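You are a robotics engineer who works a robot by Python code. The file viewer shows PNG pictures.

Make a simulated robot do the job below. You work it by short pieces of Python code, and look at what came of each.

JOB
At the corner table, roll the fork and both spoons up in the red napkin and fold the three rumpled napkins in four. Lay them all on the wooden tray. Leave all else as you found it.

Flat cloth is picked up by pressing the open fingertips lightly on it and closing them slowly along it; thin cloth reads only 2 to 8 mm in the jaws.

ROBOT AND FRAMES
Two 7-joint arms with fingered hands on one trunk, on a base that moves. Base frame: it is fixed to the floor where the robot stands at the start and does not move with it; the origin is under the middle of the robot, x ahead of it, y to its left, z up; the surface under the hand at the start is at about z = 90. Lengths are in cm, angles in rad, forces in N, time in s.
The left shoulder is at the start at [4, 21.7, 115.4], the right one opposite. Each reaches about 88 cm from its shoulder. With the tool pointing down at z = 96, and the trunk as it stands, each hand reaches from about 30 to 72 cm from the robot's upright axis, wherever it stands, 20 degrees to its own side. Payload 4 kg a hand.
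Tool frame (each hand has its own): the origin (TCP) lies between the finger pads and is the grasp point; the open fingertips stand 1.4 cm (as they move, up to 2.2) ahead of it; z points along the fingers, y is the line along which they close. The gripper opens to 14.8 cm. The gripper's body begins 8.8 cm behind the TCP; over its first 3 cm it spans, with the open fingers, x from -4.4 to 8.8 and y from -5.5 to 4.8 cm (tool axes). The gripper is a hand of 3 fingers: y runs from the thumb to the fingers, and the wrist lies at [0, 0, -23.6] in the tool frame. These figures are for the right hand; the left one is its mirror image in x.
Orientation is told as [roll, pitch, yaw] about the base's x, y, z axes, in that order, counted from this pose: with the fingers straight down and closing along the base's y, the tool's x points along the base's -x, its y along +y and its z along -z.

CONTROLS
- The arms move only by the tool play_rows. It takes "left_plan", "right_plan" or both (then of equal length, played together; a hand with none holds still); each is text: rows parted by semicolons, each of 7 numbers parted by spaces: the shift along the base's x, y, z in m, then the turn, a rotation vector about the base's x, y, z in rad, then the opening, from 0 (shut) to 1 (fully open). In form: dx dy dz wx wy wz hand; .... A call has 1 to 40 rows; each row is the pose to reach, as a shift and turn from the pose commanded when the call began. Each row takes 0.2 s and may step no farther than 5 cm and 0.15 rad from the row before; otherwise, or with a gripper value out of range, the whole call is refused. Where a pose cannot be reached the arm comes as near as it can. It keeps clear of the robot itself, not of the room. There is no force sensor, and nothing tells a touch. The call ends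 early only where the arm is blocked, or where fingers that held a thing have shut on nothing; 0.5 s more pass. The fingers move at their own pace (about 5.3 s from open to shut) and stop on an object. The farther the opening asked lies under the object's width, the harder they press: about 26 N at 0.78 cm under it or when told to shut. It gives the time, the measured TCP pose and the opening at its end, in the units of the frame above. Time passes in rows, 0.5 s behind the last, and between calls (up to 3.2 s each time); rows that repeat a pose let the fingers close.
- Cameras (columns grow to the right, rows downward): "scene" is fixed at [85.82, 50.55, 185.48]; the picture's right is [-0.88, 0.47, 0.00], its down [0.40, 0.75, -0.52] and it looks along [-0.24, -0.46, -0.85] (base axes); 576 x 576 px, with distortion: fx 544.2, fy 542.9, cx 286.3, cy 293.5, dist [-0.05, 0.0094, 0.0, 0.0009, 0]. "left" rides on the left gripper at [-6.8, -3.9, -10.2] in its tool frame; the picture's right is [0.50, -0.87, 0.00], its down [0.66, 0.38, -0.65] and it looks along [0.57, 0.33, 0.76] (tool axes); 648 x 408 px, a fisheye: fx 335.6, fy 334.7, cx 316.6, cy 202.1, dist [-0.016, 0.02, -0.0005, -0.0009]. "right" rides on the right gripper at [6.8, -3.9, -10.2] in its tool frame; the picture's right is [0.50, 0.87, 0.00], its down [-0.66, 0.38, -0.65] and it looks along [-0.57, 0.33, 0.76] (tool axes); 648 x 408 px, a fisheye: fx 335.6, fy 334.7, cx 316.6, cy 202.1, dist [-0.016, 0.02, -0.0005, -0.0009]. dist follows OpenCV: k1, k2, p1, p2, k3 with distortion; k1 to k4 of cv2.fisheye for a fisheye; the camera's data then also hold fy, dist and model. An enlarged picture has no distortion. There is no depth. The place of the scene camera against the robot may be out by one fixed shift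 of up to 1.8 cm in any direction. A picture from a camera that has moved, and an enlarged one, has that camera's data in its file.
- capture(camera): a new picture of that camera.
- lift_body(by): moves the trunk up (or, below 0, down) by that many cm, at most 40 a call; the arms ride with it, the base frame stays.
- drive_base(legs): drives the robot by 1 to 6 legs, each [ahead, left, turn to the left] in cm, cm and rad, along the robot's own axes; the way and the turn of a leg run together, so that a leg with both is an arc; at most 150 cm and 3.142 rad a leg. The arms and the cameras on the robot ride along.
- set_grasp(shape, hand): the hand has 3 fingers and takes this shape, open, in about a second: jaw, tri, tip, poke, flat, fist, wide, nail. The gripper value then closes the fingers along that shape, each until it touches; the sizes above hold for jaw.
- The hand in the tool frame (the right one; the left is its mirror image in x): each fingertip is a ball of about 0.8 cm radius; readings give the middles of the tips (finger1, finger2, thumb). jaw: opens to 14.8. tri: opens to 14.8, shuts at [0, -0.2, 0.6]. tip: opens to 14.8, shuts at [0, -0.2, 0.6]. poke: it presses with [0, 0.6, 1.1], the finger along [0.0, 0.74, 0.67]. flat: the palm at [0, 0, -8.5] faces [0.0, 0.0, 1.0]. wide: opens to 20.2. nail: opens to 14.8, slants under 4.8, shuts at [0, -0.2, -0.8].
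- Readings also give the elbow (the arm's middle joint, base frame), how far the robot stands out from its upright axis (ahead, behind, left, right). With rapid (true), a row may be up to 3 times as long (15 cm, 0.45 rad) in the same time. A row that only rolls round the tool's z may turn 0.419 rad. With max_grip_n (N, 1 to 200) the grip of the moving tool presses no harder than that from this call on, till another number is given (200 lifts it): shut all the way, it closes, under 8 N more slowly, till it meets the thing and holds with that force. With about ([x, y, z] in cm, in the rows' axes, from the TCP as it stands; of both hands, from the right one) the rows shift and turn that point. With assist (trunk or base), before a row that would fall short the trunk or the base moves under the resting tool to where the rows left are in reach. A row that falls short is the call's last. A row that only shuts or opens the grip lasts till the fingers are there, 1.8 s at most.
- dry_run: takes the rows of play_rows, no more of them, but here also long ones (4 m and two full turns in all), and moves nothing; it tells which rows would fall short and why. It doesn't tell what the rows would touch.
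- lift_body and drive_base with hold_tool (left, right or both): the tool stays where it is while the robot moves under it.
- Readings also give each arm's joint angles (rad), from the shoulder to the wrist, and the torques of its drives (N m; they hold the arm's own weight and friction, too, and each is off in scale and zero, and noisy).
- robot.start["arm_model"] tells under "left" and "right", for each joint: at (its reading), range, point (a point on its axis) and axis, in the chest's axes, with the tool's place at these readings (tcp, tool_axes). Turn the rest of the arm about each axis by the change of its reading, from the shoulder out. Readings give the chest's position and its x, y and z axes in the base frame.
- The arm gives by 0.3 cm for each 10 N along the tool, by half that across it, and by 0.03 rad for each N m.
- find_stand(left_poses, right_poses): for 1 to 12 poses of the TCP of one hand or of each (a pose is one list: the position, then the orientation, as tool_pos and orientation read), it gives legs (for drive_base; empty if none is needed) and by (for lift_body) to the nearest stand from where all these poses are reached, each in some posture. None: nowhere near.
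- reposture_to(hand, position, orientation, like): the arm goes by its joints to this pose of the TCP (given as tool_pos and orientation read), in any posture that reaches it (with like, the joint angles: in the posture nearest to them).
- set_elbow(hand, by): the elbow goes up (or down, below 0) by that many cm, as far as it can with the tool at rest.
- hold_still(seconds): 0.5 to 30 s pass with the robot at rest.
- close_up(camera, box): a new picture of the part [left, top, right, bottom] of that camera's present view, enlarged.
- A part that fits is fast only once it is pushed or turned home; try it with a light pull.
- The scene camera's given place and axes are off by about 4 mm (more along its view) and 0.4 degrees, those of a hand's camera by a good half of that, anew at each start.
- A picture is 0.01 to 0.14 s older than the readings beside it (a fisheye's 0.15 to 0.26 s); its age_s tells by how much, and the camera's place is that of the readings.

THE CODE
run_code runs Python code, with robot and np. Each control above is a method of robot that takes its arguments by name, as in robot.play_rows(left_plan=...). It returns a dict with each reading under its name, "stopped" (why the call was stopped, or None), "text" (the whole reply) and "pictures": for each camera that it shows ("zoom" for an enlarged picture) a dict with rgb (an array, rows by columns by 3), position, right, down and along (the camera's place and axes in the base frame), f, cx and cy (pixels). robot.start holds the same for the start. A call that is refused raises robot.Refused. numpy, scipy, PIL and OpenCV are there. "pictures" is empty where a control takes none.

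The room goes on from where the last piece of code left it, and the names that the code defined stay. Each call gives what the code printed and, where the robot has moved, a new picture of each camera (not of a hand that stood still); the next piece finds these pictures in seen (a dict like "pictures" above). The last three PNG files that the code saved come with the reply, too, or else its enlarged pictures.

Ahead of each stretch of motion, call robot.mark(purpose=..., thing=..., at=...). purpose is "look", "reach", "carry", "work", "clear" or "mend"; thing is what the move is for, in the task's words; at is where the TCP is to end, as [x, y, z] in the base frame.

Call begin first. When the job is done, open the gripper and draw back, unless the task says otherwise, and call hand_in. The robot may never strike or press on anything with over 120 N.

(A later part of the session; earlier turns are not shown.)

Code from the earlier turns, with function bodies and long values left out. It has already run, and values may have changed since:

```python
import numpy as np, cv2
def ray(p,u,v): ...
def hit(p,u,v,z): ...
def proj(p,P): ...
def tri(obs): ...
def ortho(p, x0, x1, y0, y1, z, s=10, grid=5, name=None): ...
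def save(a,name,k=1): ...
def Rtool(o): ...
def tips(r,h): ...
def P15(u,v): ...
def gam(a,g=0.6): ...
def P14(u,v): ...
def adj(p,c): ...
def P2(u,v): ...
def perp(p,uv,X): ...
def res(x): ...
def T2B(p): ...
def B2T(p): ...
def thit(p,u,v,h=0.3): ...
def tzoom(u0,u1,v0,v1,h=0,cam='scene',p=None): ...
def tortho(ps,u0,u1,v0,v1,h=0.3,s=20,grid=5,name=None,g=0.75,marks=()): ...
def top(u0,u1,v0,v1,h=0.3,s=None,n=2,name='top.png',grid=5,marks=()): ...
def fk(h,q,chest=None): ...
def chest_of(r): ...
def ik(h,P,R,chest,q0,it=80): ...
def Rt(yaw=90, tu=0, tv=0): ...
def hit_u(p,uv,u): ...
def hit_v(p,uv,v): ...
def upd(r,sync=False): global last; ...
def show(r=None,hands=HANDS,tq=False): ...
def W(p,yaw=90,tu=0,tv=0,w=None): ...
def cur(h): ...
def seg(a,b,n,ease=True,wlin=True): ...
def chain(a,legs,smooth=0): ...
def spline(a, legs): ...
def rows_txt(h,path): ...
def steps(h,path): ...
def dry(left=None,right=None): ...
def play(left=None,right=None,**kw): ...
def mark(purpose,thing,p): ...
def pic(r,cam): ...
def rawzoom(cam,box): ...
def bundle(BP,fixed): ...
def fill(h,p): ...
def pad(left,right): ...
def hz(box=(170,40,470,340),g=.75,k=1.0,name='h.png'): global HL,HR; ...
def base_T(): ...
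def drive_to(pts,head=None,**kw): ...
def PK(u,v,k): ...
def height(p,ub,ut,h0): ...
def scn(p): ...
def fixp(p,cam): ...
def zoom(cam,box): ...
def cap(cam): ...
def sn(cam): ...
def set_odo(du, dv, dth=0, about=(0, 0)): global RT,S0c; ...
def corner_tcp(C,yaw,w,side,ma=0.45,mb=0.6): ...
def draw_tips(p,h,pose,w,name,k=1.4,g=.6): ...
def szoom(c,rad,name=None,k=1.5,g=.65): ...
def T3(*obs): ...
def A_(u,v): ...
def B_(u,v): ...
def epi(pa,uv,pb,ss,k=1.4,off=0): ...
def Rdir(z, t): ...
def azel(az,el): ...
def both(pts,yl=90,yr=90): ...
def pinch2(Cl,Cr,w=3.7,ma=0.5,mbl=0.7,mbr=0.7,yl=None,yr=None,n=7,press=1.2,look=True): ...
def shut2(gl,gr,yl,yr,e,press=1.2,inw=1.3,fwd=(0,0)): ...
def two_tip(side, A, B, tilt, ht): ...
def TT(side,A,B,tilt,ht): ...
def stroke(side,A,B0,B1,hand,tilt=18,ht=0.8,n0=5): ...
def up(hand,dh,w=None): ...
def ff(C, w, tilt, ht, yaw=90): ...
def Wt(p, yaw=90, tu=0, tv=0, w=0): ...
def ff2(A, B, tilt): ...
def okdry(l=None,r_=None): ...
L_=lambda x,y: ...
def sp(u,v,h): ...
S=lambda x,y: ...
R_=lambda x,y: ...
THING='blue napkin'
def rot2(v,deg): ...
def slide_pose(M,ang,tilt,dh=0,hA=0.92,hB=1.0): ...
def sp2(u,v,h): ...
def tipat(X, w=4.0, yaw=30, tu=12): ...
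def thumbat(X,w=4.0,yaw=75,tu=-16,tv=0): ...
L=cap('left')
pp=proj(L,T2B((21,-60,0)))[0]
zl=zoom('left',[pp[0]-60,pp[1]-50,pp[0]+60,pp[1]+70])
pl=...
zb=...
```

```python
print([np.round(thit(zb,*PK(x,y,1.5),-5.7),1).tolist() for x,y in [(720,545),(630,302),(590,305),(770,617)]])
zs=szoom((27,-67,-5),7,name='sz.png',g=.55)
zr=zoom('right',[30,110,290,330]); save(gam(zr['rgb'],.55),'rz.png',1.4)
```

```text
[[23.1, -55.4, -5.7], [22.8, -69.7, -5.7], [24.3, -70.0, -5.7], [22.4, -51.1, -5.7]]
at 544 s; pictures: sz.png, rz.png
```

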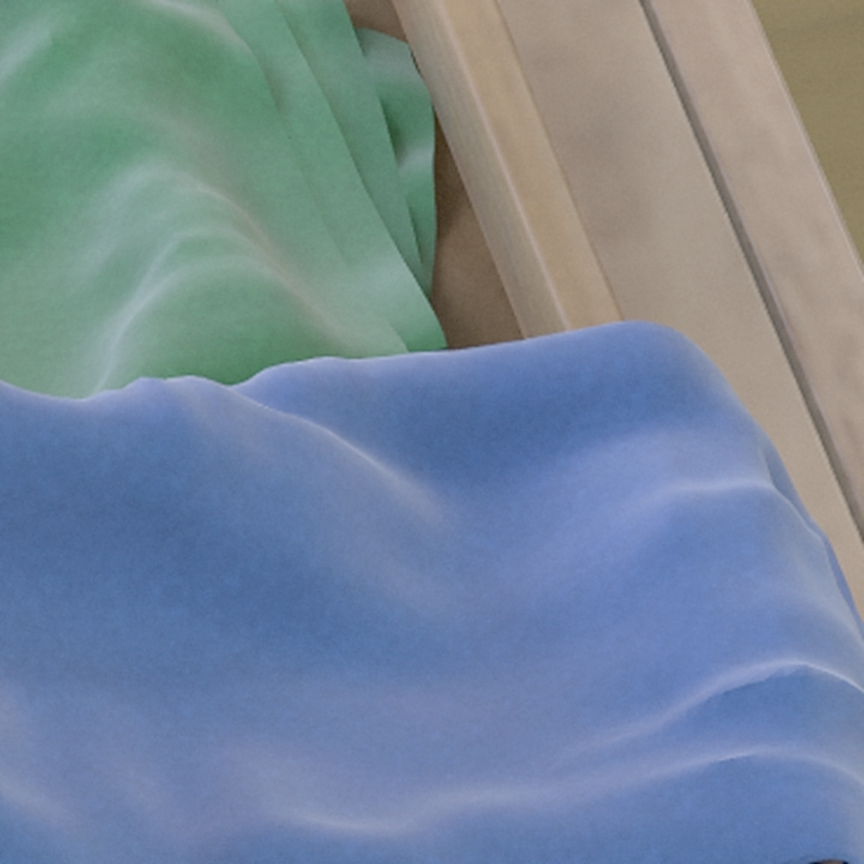

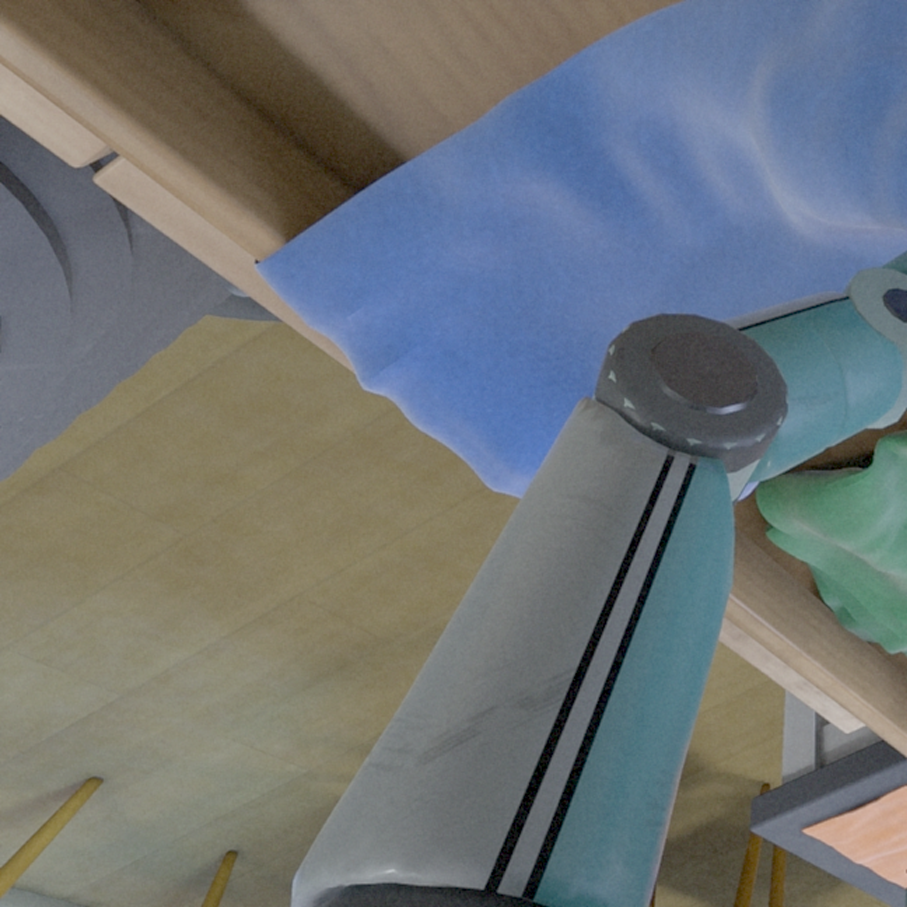

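```python
pl=spline(cur('right'),[(Wt((41.0,-60.2,1.8),212,10,0,0),3),(Wt((42.4,-59.2,1.4),212,10,0,0),3),(Wt((44.6,-59.2,2.6),212,10,0,0),4)])
if okdry(None,pl):
    mark('carry',THING,(44.6,-59.2,2.6))
    r=play(right=pl,max_grip_n=7)
    show(hands=('right',))
    zb=szoom((35,-61,-4),15,name='blue_hang2.png')
    Rr=cap('right'); save(gam(Rr['rgb'],.7),'r.png',1.5)
```

```text
right 10 rows, max step 1.29 cm 0.000 rad
every row is in reach
right fingertips at the last pose, as now bent (base frame): [[67.1, -71.1, 92.7], [65.6, -71.4, 92.5], [65.8, -70.3, 92.5]]
t 546.9 stopped: None base [7.64, -42.84, -0.002] chest z 115.25
  right tcp [ 44.57 -59.26   3.21] err [ 0.07 -0.06  0.02] rot 0.001 w 0.0 tips [[45.82, -59.31, 2.64], [44.35, -59.84, 2.36], [44.44, -58.77, 2.42]]
     q [1.94, 0.7, -2.14, 1.56, -1.81, 1.36, -1.57] elb [ 21. -78.  34.]
at 547 s; pictures: scene, right, blue_hang2.png, r.png
```

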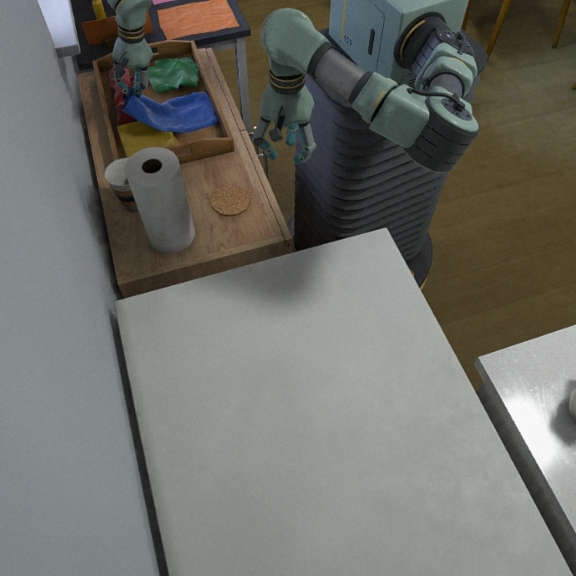

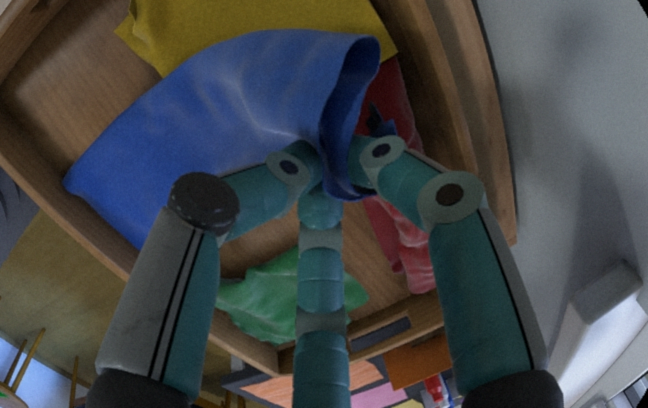

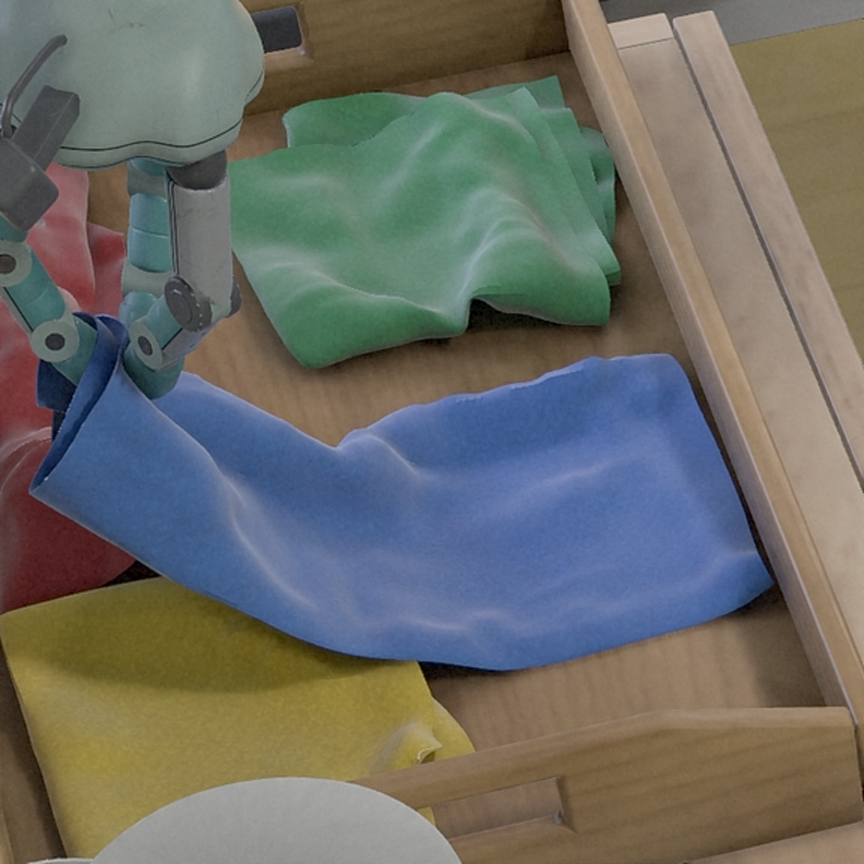

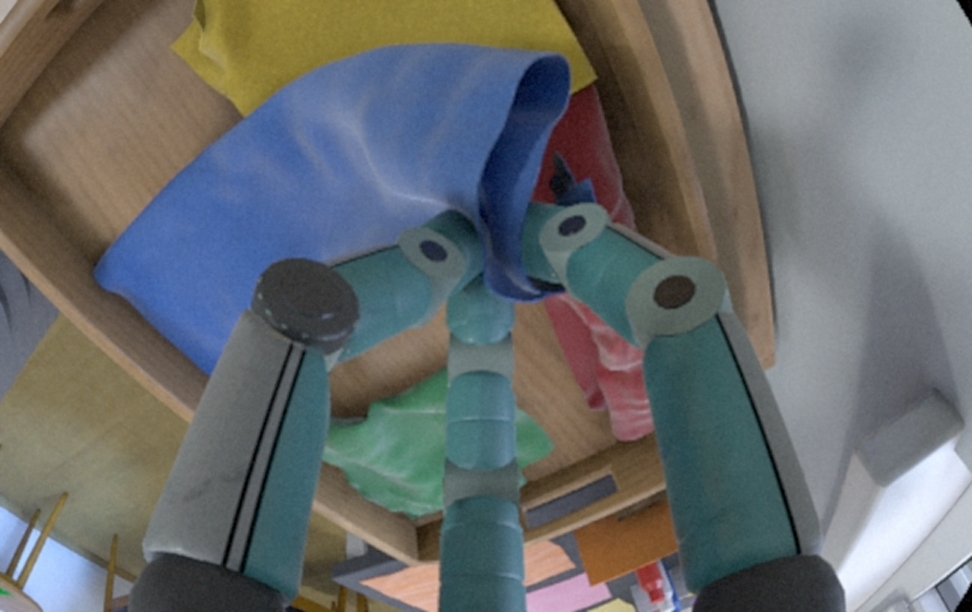

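```python
print([np.round(thit(zb,*PK(x,y,1.5),-8.4),1).tolist() for x,y in [(772,582),(672,355),(590,358),(460,398),(345,440),(520,670),(420,662)]])
pl=spline(cur('right'),[(Wt((45.4,-59.6,3.0),212,10,0,0),2),(Wt((40.0,-60.6,4.4),212,10,0,0),5),(Wt((35.2,-61.0,2.8),212,10,0,0),4),(Wt((31.2,-61.2,0.4),212,10,0,0),4)])
if okdry(None,pl):
    mark('work',THING,(31.2,-61.2,0.4))
    r=play(right=pl,max_grip_n=7)
    show(hands=('right',))
    zb=szoom((33,-61,-4),13,name='blue_hang2.png')
    Rr=cap('right'); save(gam(Rr['rgb'],.7),'r.png',1.5)
```

```text
[[24.6, -54.8, -8.4], [25.0, -68.2, -8.4], [28.0, -69.0, -8.4], [33.1, -68.3, -8.4], [37.7, -67.4, -8.4], [34.3, -53.2, -8.4], [37.6, -54.8, -8.4]]
right 15 rows, max step 1.47 cm 0.000 rad
every row is in reach
right fingertips at the last pose, as now bent (base frame): [[53.6, -70.9, 90.5], [52.1, -71.2, 90.3], [52.3, -70.1, 90.3]]
t 550.6 stopped: None base [7.64, -42.84, -0.002] chest z 115.22
  right tcp [ 31.12 -61.29   0.98] err [ 0.03 -0.09 -0.01] rot 0.001 w 0.0 tips [[32.37, -61.35, 0.41], [30.9, -61.88, 0.13], [30.99, -60.81, 0.18]]
     q [2.0, 0.93, -2.17, 2.14, -2.07, 1.4, -1.18] elb [ 16. -86.  34.]
at 551 s; pictures: scene, right, blue_hang2.png, r.png
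```

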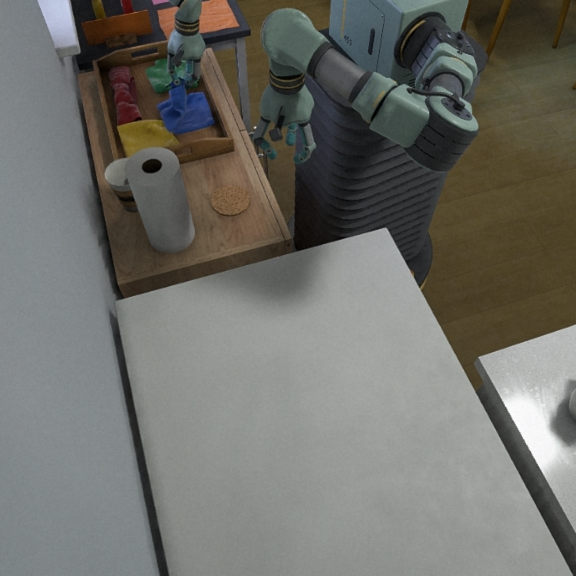

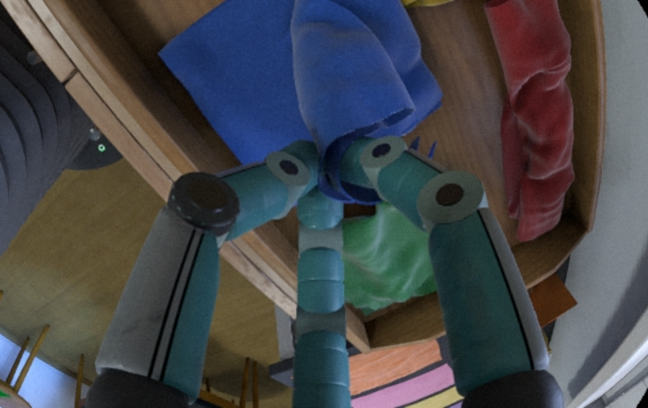

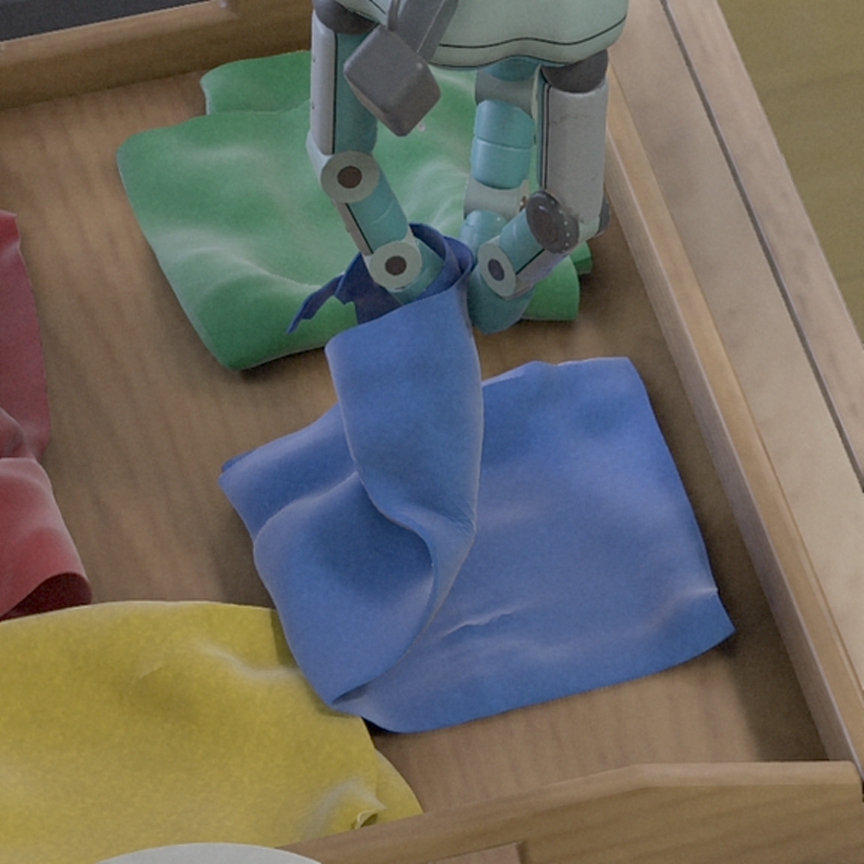

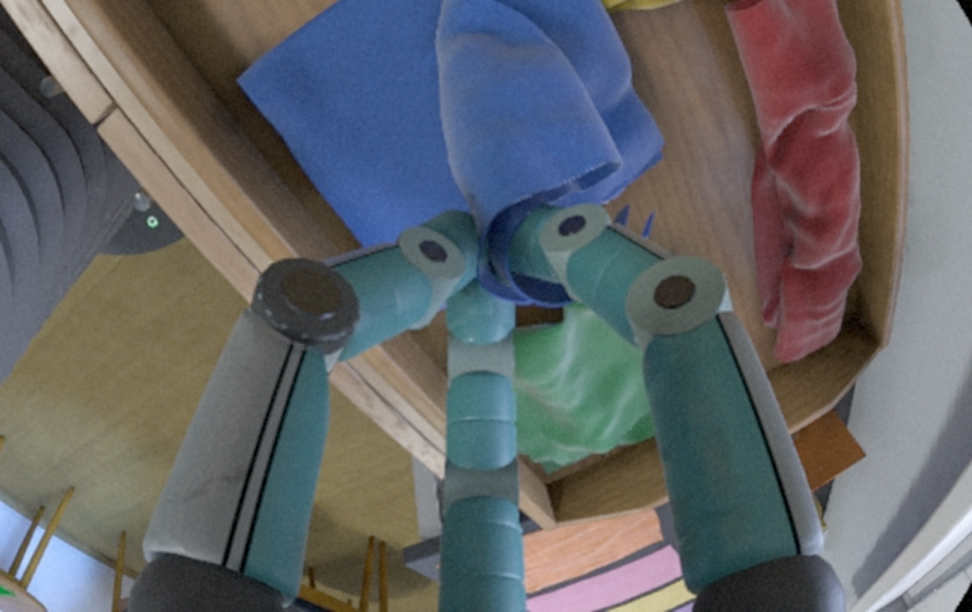

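```python
pl=spline(cur('right'),[(Wt((28.2,-61.3,-2.6),210,17,0,0),4),(Wt((26.6,-61.3,-5.0),208,23,0,0),4)])
if okdry(None,pl):
    mark('work',THING,(26.6,-61.3,-5.0))
    r=play(right=pl,max_grip_n=7)
    show(hands=('right',))
    zb=szoom((32,-61,-5),12,name='blue_hang2.png')
    Rr=cap('right'); save(gam(Rr['rgb'],.7),'r.png',1.5)
```

```text
right 8 rows, max step 1.22 cm 0.032 rad
every row is in reach
right fingertips at the last pose, as now bent (base frame): [[49.0, -70.3, 85.3], [47.6, -70.5, 84.8], [47.8, -69.5, 84.8]]
t 552.7 stopped: None base [7.64, -42.84, -0.002] chest z 115.23
  right tcp [ 26.4  -61.39  -4.42] err [ 0.03 -0.09  0.03] rot 0.007 w 0.0 tips [[27.73, -61.51, -4.71], [26.33, -61.95, -5.31], [26.48, -60.89, -5.21]]
     q [1.83, 0.98, -2.25, 2.46, -2.7, 1.46, -0.68] elb [ 16. -87.  29.]
at 554 s; pictures: scene, right, blue_hang2.png, r.png
```

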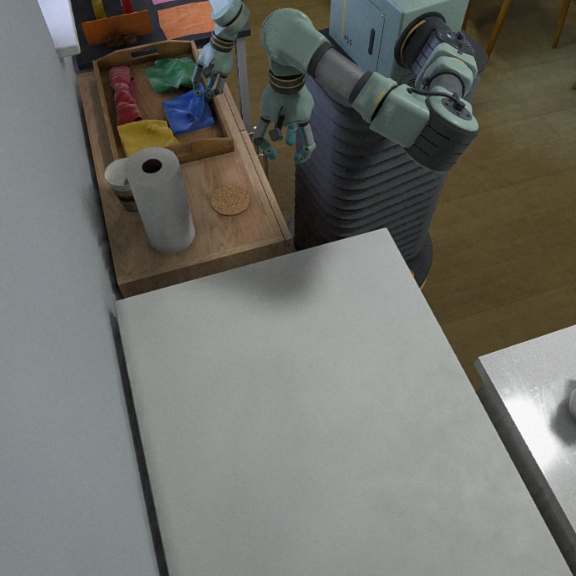

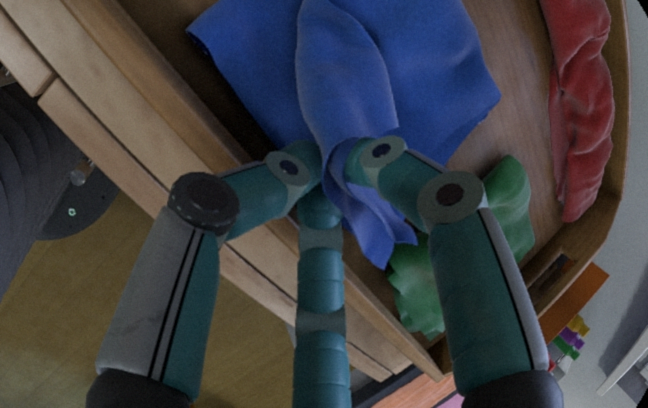

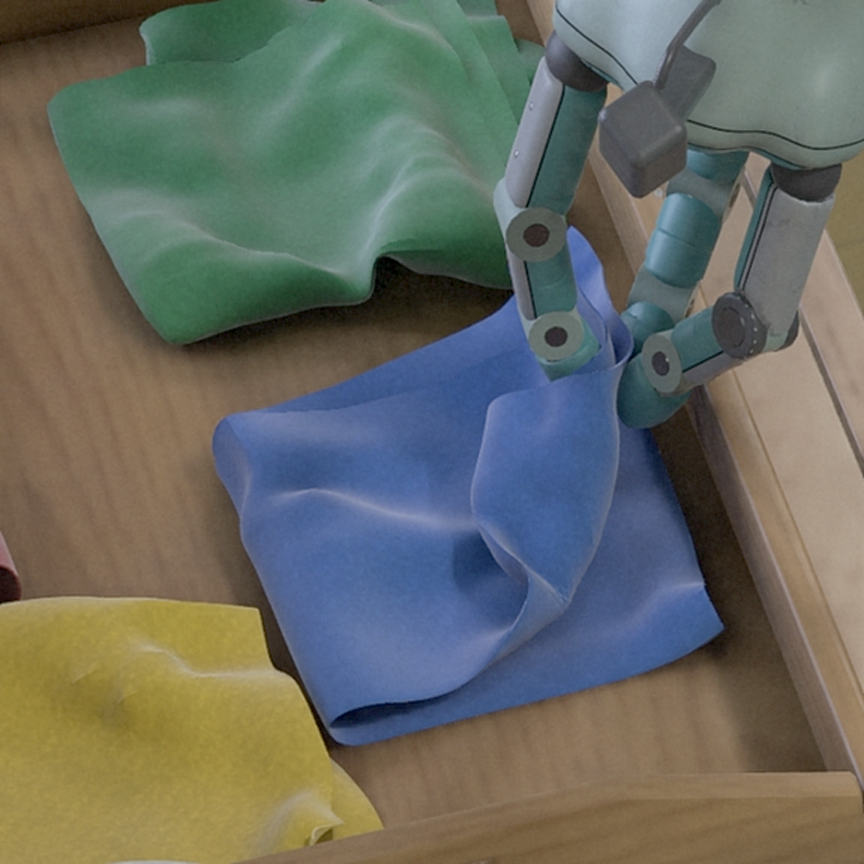

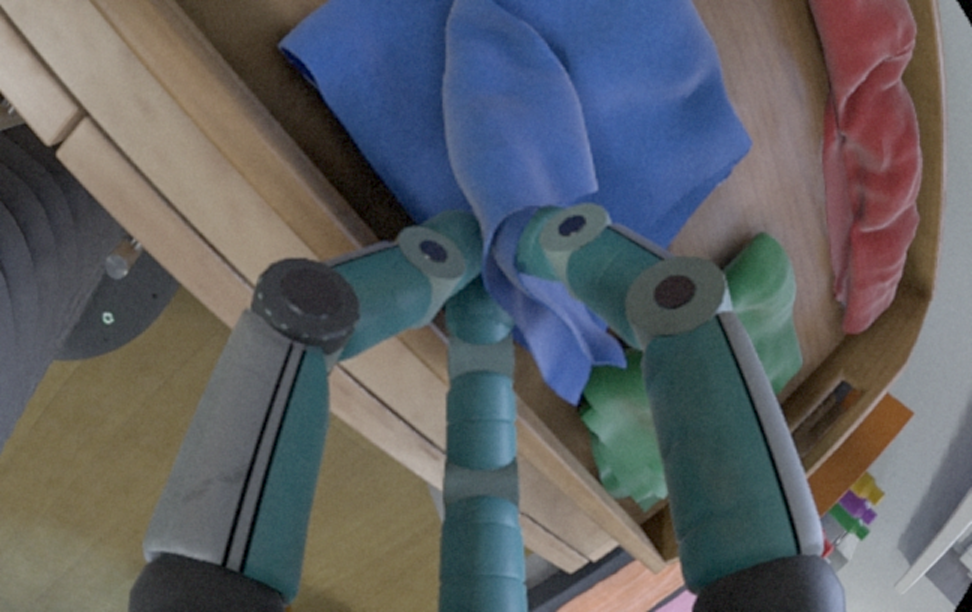

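```python
pl=spline(cur('right'),[(Wt((26.7,-61.2,-4.9),240,17,0,0),5)])
if okdry(None,pl):
    mark('work',THING,(26.7,-61.2,-4.9))
    r=play(right=pl,max_grip_n=7)
    show(hands=('right',))
    zb=szoom((32,-61,-5),12,name='blue_hang2.png')
    Rr=cap('right'); save(gam(Rr['rgb'],.7),'r.png',1.5)
```

```text
right 5 rows, max step 0.04 cm 0.114 rad
every row is in reach
right fingertips at the last pose, as now bent (base frame): [[49.1, -69.7, 85.3], [48.0, -70.6, 85.0], [47.7, -69.6, 84.9]]
t 555.2 stopped: None base [7.64, -42.84, -0.002] chest z 115.07
  right tcp [ 26.53 -61.3   -4.34] err [ 0.01 -0.1  -0.01] rot 0.003 w 0.0 tips [[27.74, -60.81, -4.79], [26.72, -61.98, -5.12], [26.31, -60.99, -5.2]]
     q [1.88, 0.97, -2.25, 2.39, -2.48, 1.39, -1.32] elb [ 16. -87.  30.]
at 555 s; pictures: scene, right, blue_hang2.png, r.png
```

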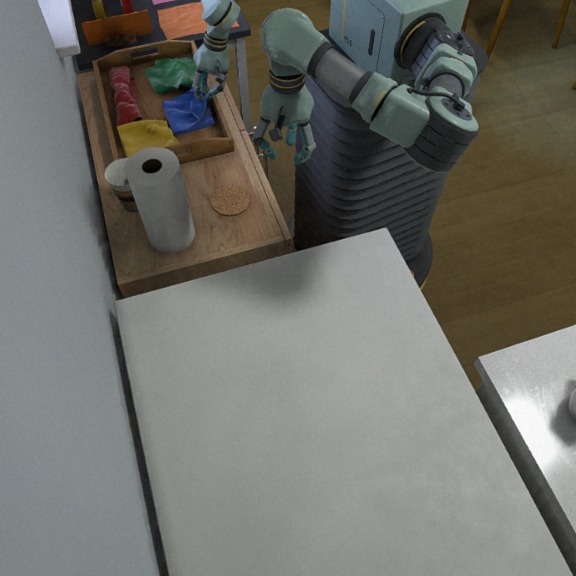

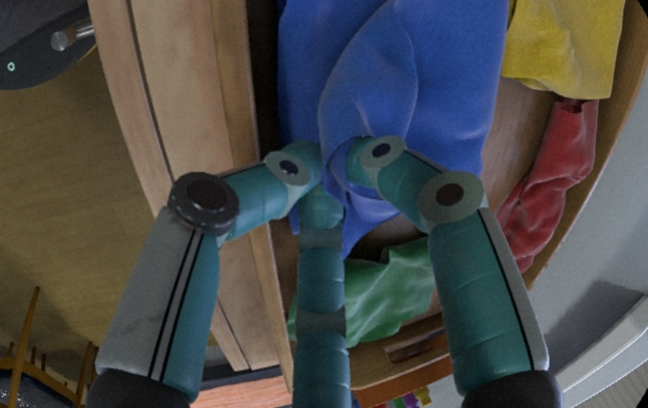

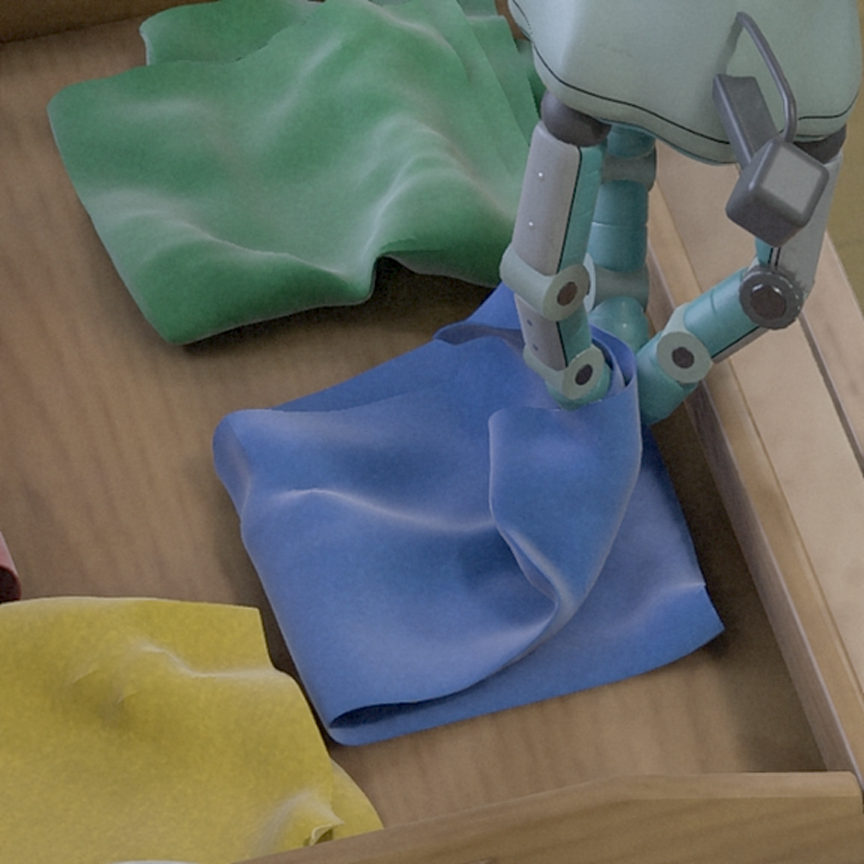

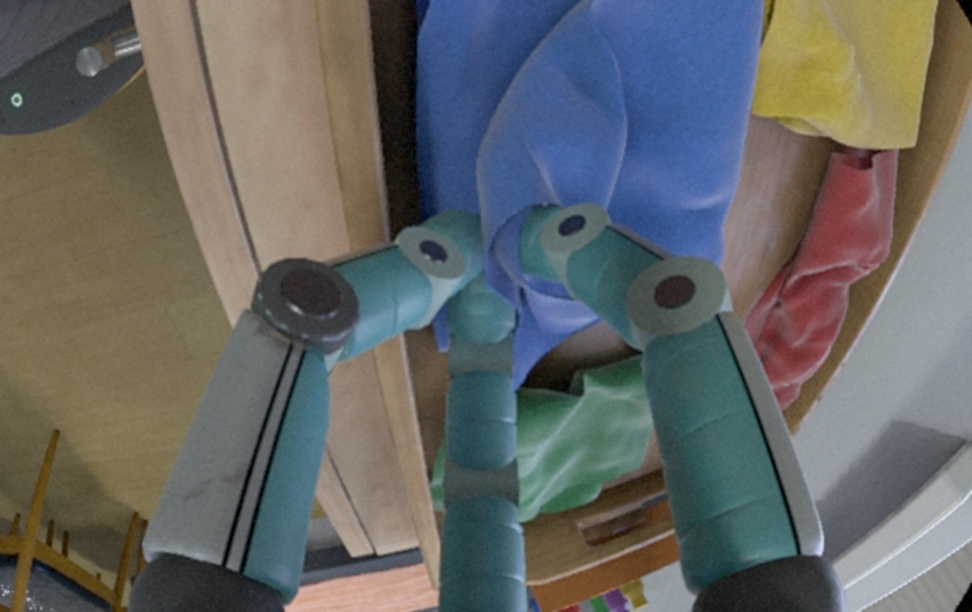

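```python
pl=spline(cur('right'),[(Wt((26.5,-61.2,-5.0),222,17,0,0),3),(Wt((26.2,-61.2,-4.6),222,17,0,2.2),3),(Wt((26.2,-61.2,-4.3),222,17,0,2.4),2),(Wt((26.4,-62.5,-0.5),222,14,0,2.4),3),(Wt((28,-66,3),222,10,0,2.4),3)])
if okdry(None,pl):
    mark('clear',THING,(28,-66,3))
    r=play(right=pl)
    show(hands=('right',))
    zb=szoom((32,-61,-6),11,name='blue_hang2.png')
    Rr=cap('right'); save(gam(Rr['rgb'],.7),'r.png',1.5)
```

```text
right 14 rows, max step 1.99 cm 0.105 rad
every row is in reach
right fingertips at the last pose, as now bent (base frame): [[49.7, -74.9, 93.1], [48.3, -75.5, 92.9], [48.3, -74.4, 92.8]]
t 558.5 stopped: None base [7.64, -42.84, -0.002] chest z 115.3
  right tcp [ 27.9  -66.12   3.58] err [ 0.   -0.12 -0.01] rot 0.007 w 2.34 tips [[29.98, -65.7, 3.32], [27.39, -67.96, 2.74], [26.61, -64.63, 2.75]]
     q [2.08, 1.13, -2.15, 2.25, -2.09, 1.54, -1.52] elb [ 11. -91.  33.]
at 558 s; pictures: scene, right, blue_hang2.png, r.png
```

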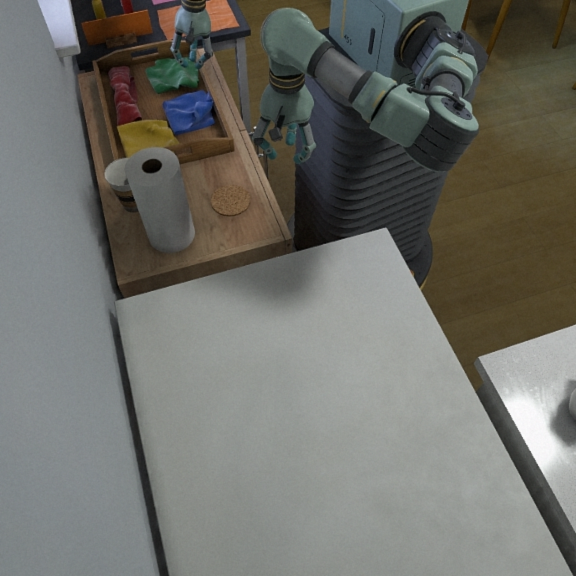

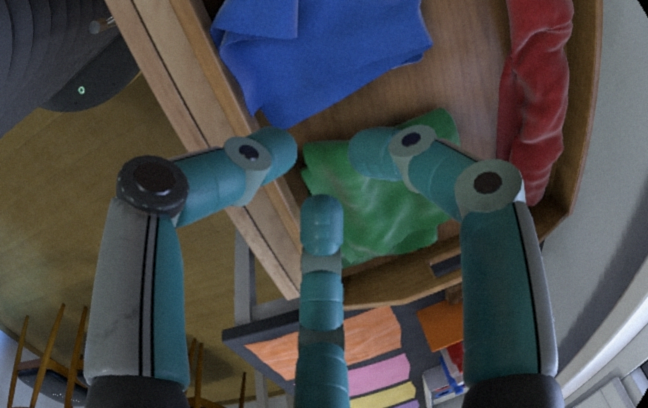

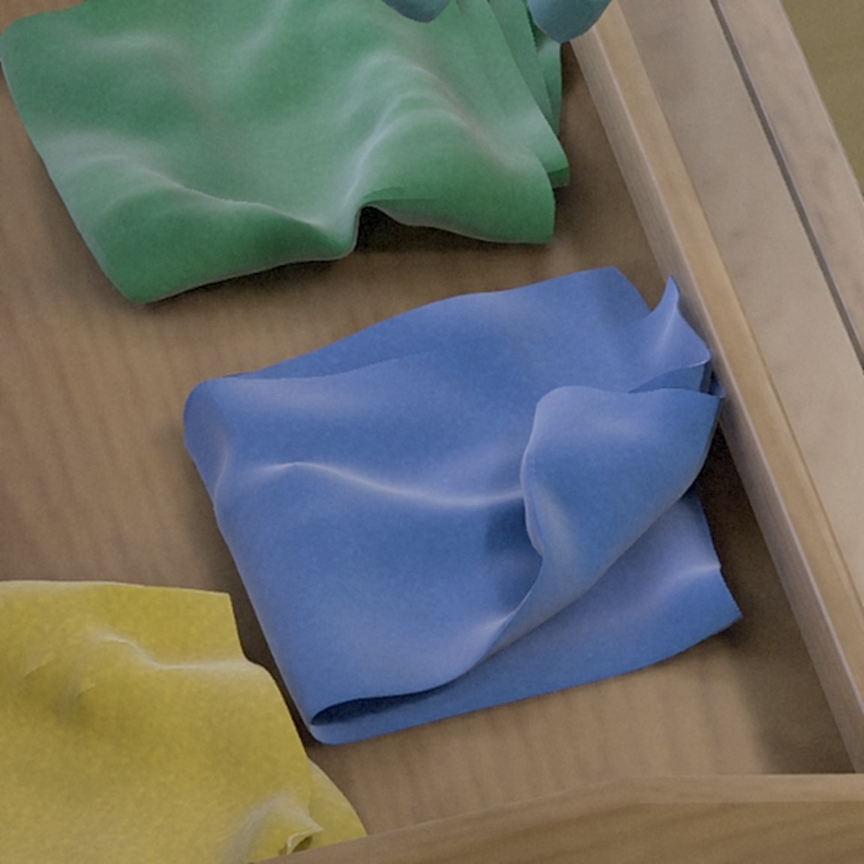

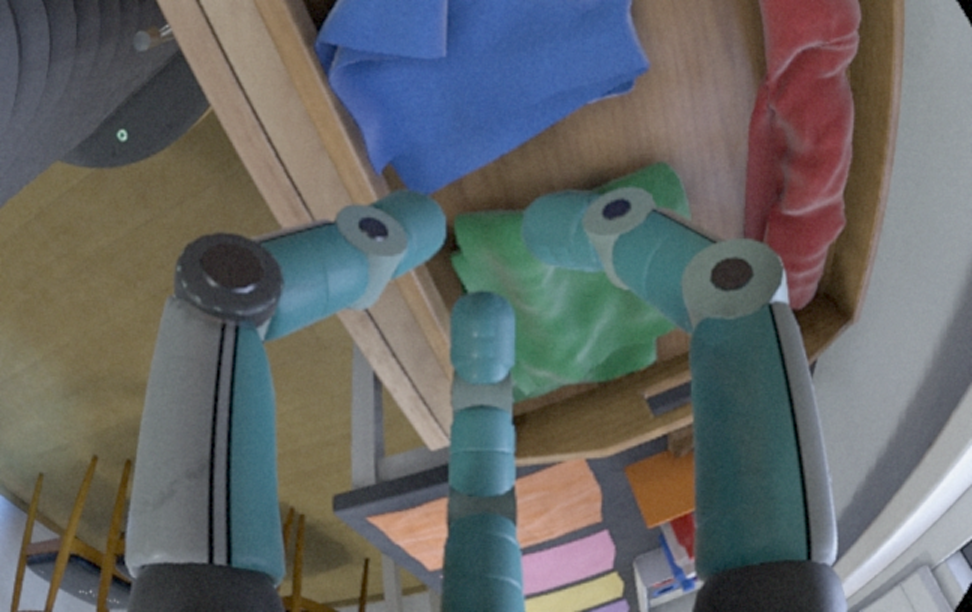

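```python
help_=T3.__doc__; print(help_)
try:
    print(T3((zb,*PK(545,396,1.5)),(Rr,*PK(446,56,1.5))))
    print(T3((zb,*PK(720,398,1.5)),(Rr,*PK(318,42,1.5))))
    print(T3((zb,*PK(671,278,1.5)),(Rr,*PK(378,172,1.5))))
    print(T3((zb,*PK(615,267,1.5)),(Rr,*PK(425,194,1.5))))
except Exception as e: print(e)
top(20,44,-72,-48,-7.8,n=3,grid=2,name='tray_top.png')
zr=zoom('right',[190,0,370,140]); save(gam(zr['rgb'],.6),'rz.png',1.4)
```

```text
None
(array([ 28.98, -62.69,  -6.85]), array([0.24, 0.24]))
(array([ 24.68, -60.12,  -6.09]), array([0.15, 0.15]))
(array([ 24.5 , -66.65,  -7.21]), array([0.15, 0.15]))
(array([ 25.79, -68.99,  -8.28]), array([0.31, 0.31]))
at 558 s; pictures: tray_top.png, rz.png
```

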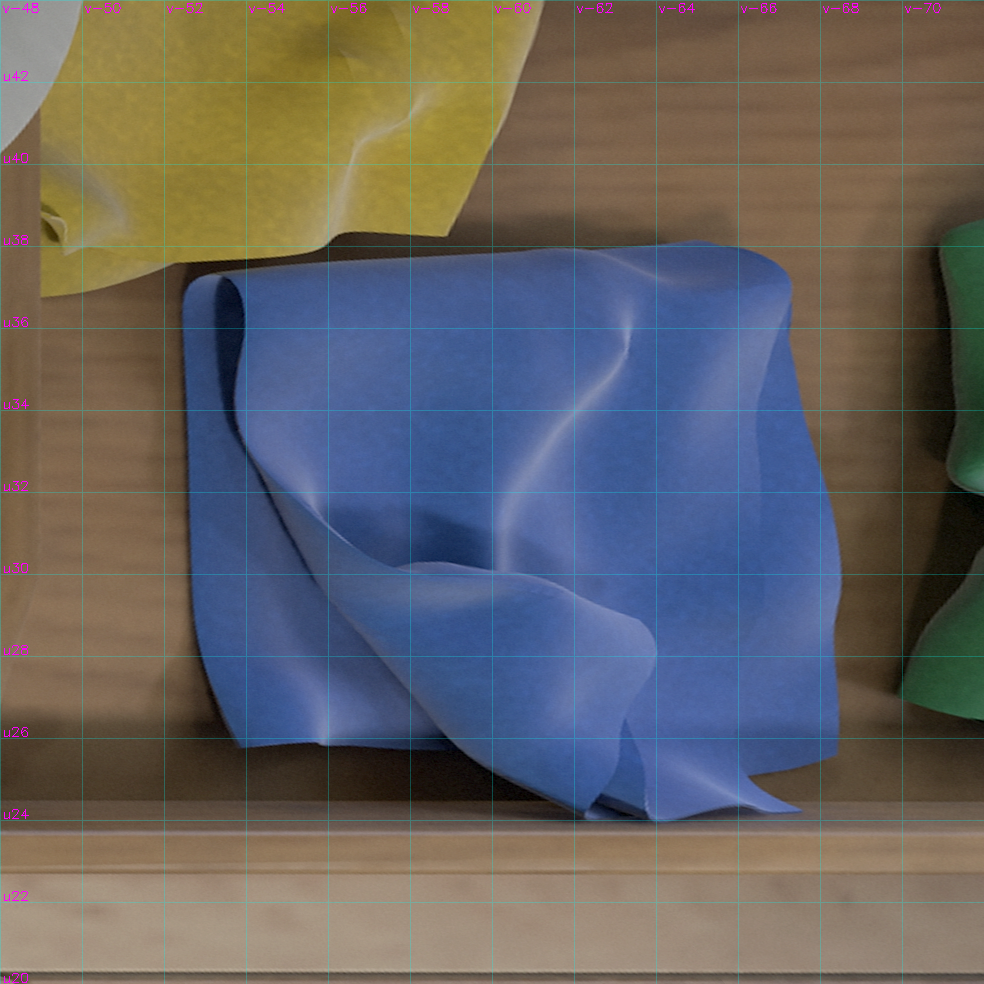

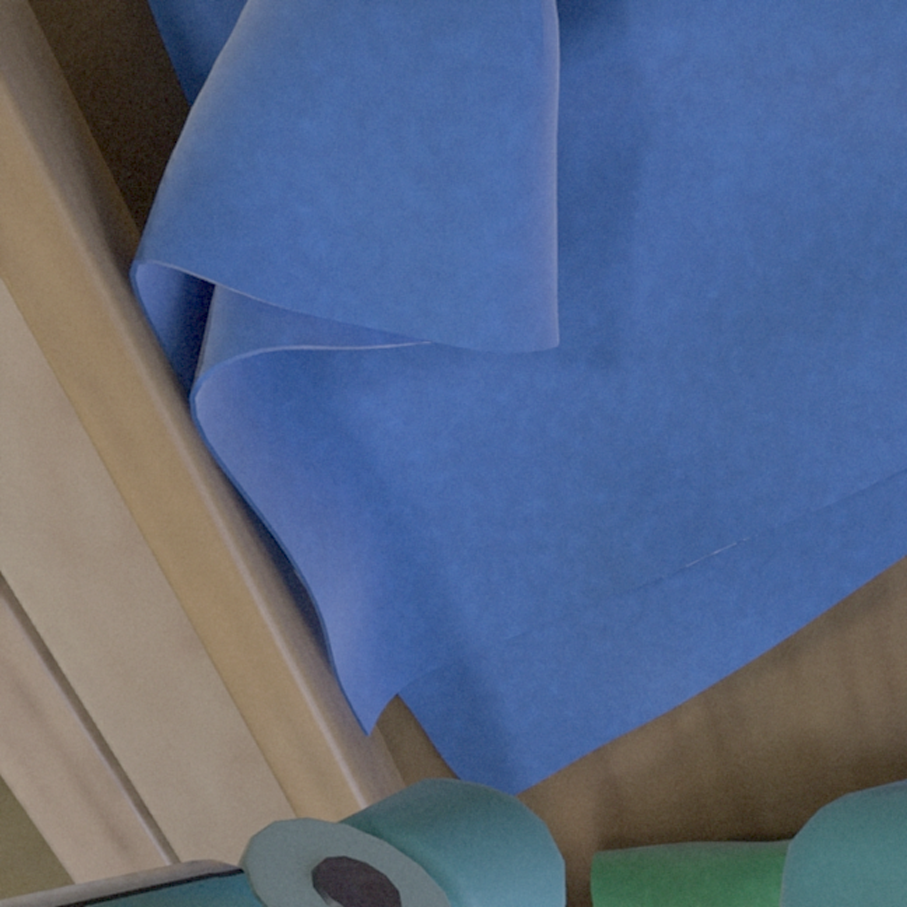

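```python
a_=ff((34.2,-60.5),6.5,28,-3.0,270); b_=ff((34.2,-60.5),6.5,28,-7.65,270); c_=ff((35.8,-61.0),6.5,28,-7.65,270); d_=ff((35.8,-61.0),6.5,28,-5.0,270)
pl=chain(cur('right'),[(a_,9),(b_,5),(c_,4),(d_,3)]) if False else seg(cur('right'),a_,9)+seg(a_,b_,5)+seg(b_,c_,4)+seg(c_,d_,3)
dd=dry(None,seg(cur('right'),a_,9)+seg(a_,b_,5))
print([np.round(B2T(np.array(t)),1) for t in eval(dd['text'].split('(base frame): ')[1].split('\n')[0])] if 'base frame' in dd['text'] else '')
P,R,w=b_; rho=0.8+w/2
print([np.round(B2T(P+R@np.array(c)),2) for c in [(0.866*rho,rho/2,0.6),(-0.866*rho,rho/2,0.6),(0,-rho,0.6)]])
print(okdry(None,pl))
```

```text
right 14 rows, max step 1.28 cm 0.152 rad
right hand would fall short: row 12, 13, 14 (row 12: joint 7 at its end (1 is at the shoulder); short by 1.2 cm and 0.017 rad; another posture of the arm reaches the last pose; with assist the robot looks for a place from which the rows are in reach)
right fingertips at the last pose, as now bent (base frame): [[54.9, -68.7, 82.9], [54.4, -72.0, 82.9], [52.0, -69.9, 84.3]]
[array([ 33.3, -58.9,  -7.2]), array([ 33.3, -62.3,  -7.2]), array([ 30.6, -60.6,  -5.8])]
[array([ 34.2 , -56.99,  -7.65]), array([ 34.2 , -64.01,  -7.65]), array([ 28.84, -60.5 ,  -4.8 ])]
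right 21 rows, max step 1.28 cm 0.152 rad
right hand would fall short: row 12, 13, 14, 15, 16, 17, 18, 19, 20, 21 (row 12: joint 7 at its end (1 is at the shoulder); short by 1.2 cm and 0.017 rad; another posture of the arm reaches the last pose; with assist the robot looks for a place from which the rows are in reach)
right fingertips at the last pose, as now bent (base frame): [[56.4, -69.4, 85.6], [55.9, -72.8, 85.6], [53.5, -70.7, 87.0]]
False
at 558 s; pictures: scene
```

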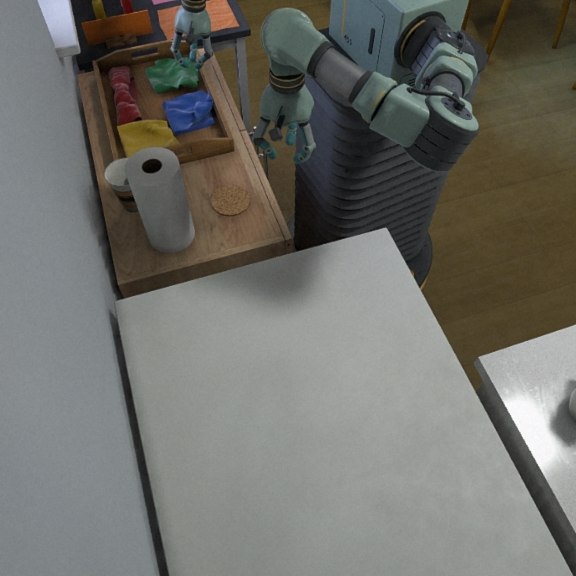

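```python
def tipsof(pose):
    P,R,w=pose; rho=0.8+w/2
    return np.array([B2T(P+R@np.array(c)) for c in [(0.866*rho,rho/2,0.6),(-0.866*rho,rho/2,0.6),(0,-rho,0.6)]])
def tipR(X,idx,yaw,tu,tv,w):
    # pose whose tips idx (0 finger1, 1 finger2, 2 thumb) have their middle at X
    p0=W((0,0,0),yaw,tu,tv,w); off=tipsof(p0)[list(idx)].mean(0)
    return W(tuple(np.array(X,float)-off),yaw,tu,tv,w)
a_=tipR((34.2,-60.5,-3.0),(0,2),150,-28,0,6.5); b_=tipR((34.2,-60.5,-7.65),(0,2),150,-28,0,6.5)
c_=tipR((35.8,-61.0,-7.65),(0,2),150,-28,0,6.5); d_=tipR((35.8,-61.0,-5.0),(0,2),150,-28,0,6.5)
print(np.round(tipsof(b_),2))
pl=seg(cur('right'),a_,11)+seg(a_,b_,5)+seg(b_,c_,4)+seg(c_,d_,3)
print(okdry(None,pl))
s_=tipR((33,-62,-7.3),(0,),150,-12,21,6.5); print(np.round(tipsof(s_),2))
```

```text
[[ 34.2  -64.01  -7.65]
 [ 28.84 -60.5   -4.8 ]
 [ 34.2  -56.99  -7.65]]
right 23 rows, max step 1.20 cm 0.165 rad
every row is in reach
right fingertips at the last pose, as now bent (base frame): [[55.9, -72.8, 85.6], [53.6, -70.7, 87.0], [56.4, -69.4, 85.6]]
True
[[ 33.   -62.    -7.3 ]
 [ 27.19 -58.95  -4.82]
 [ 33.27 -55.45  -4.8 ]]
at 558 s; pictures: scene
```

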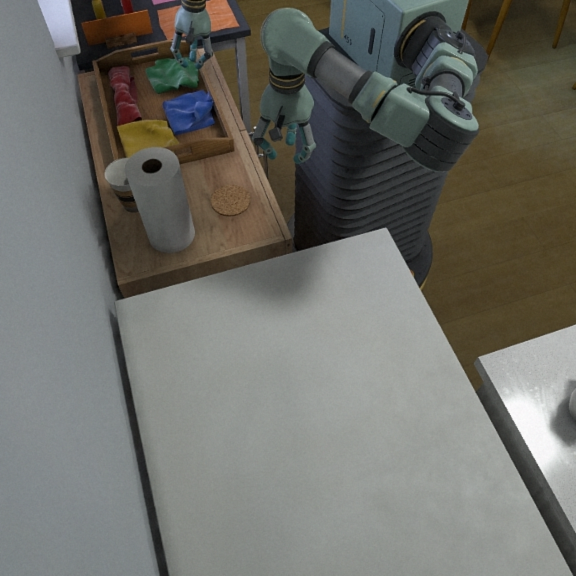

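```python
pl=seg(cur('right'),a_,13)+seg(a_,b_,5)+seg(b_,c_,4)+seg(c_,d_,3)
if okdry(None,pl):
    mark('work',THING,(35.8,-61,-5))
    r=play(right=pl)
    show(hands=('right',))
    zb=szoom((32,-61,-6),11,name='blue_hang2.png')
    Rr=cap('right'); save(gam(Rr['rgb'],.7),'r.png',1.5)
```

```text
right 25 rows, max step 1.20 cm 0.140 rad
every row is in reach
right fingertips at the last pose, as now bent (base frame): [[55.9, -72.8, 85.6], [53.6, -70.7, 87.0], [56.4, -69.4, 85.6]]
t 563.9 stopped: None base [7.64, -42.84, -0.002] chest z 115.29
  right tcp [ 34.37 -61.1   -3.51] err [ 0.08 -0.1   0.01] rot 0.003 w 6.42 tips [[35.78, -64.53, -5.0], [30.45, -61.11, -2.11], [35.8, -57.69, -5.01]]
     q [1.69, 0.63, -2.08, 1.26, -1.64, 1.91, -1.01] elb [ 23. -76.  27.]
at 564 s; pictures: scene, right, blue_hang2.png, r.png
```

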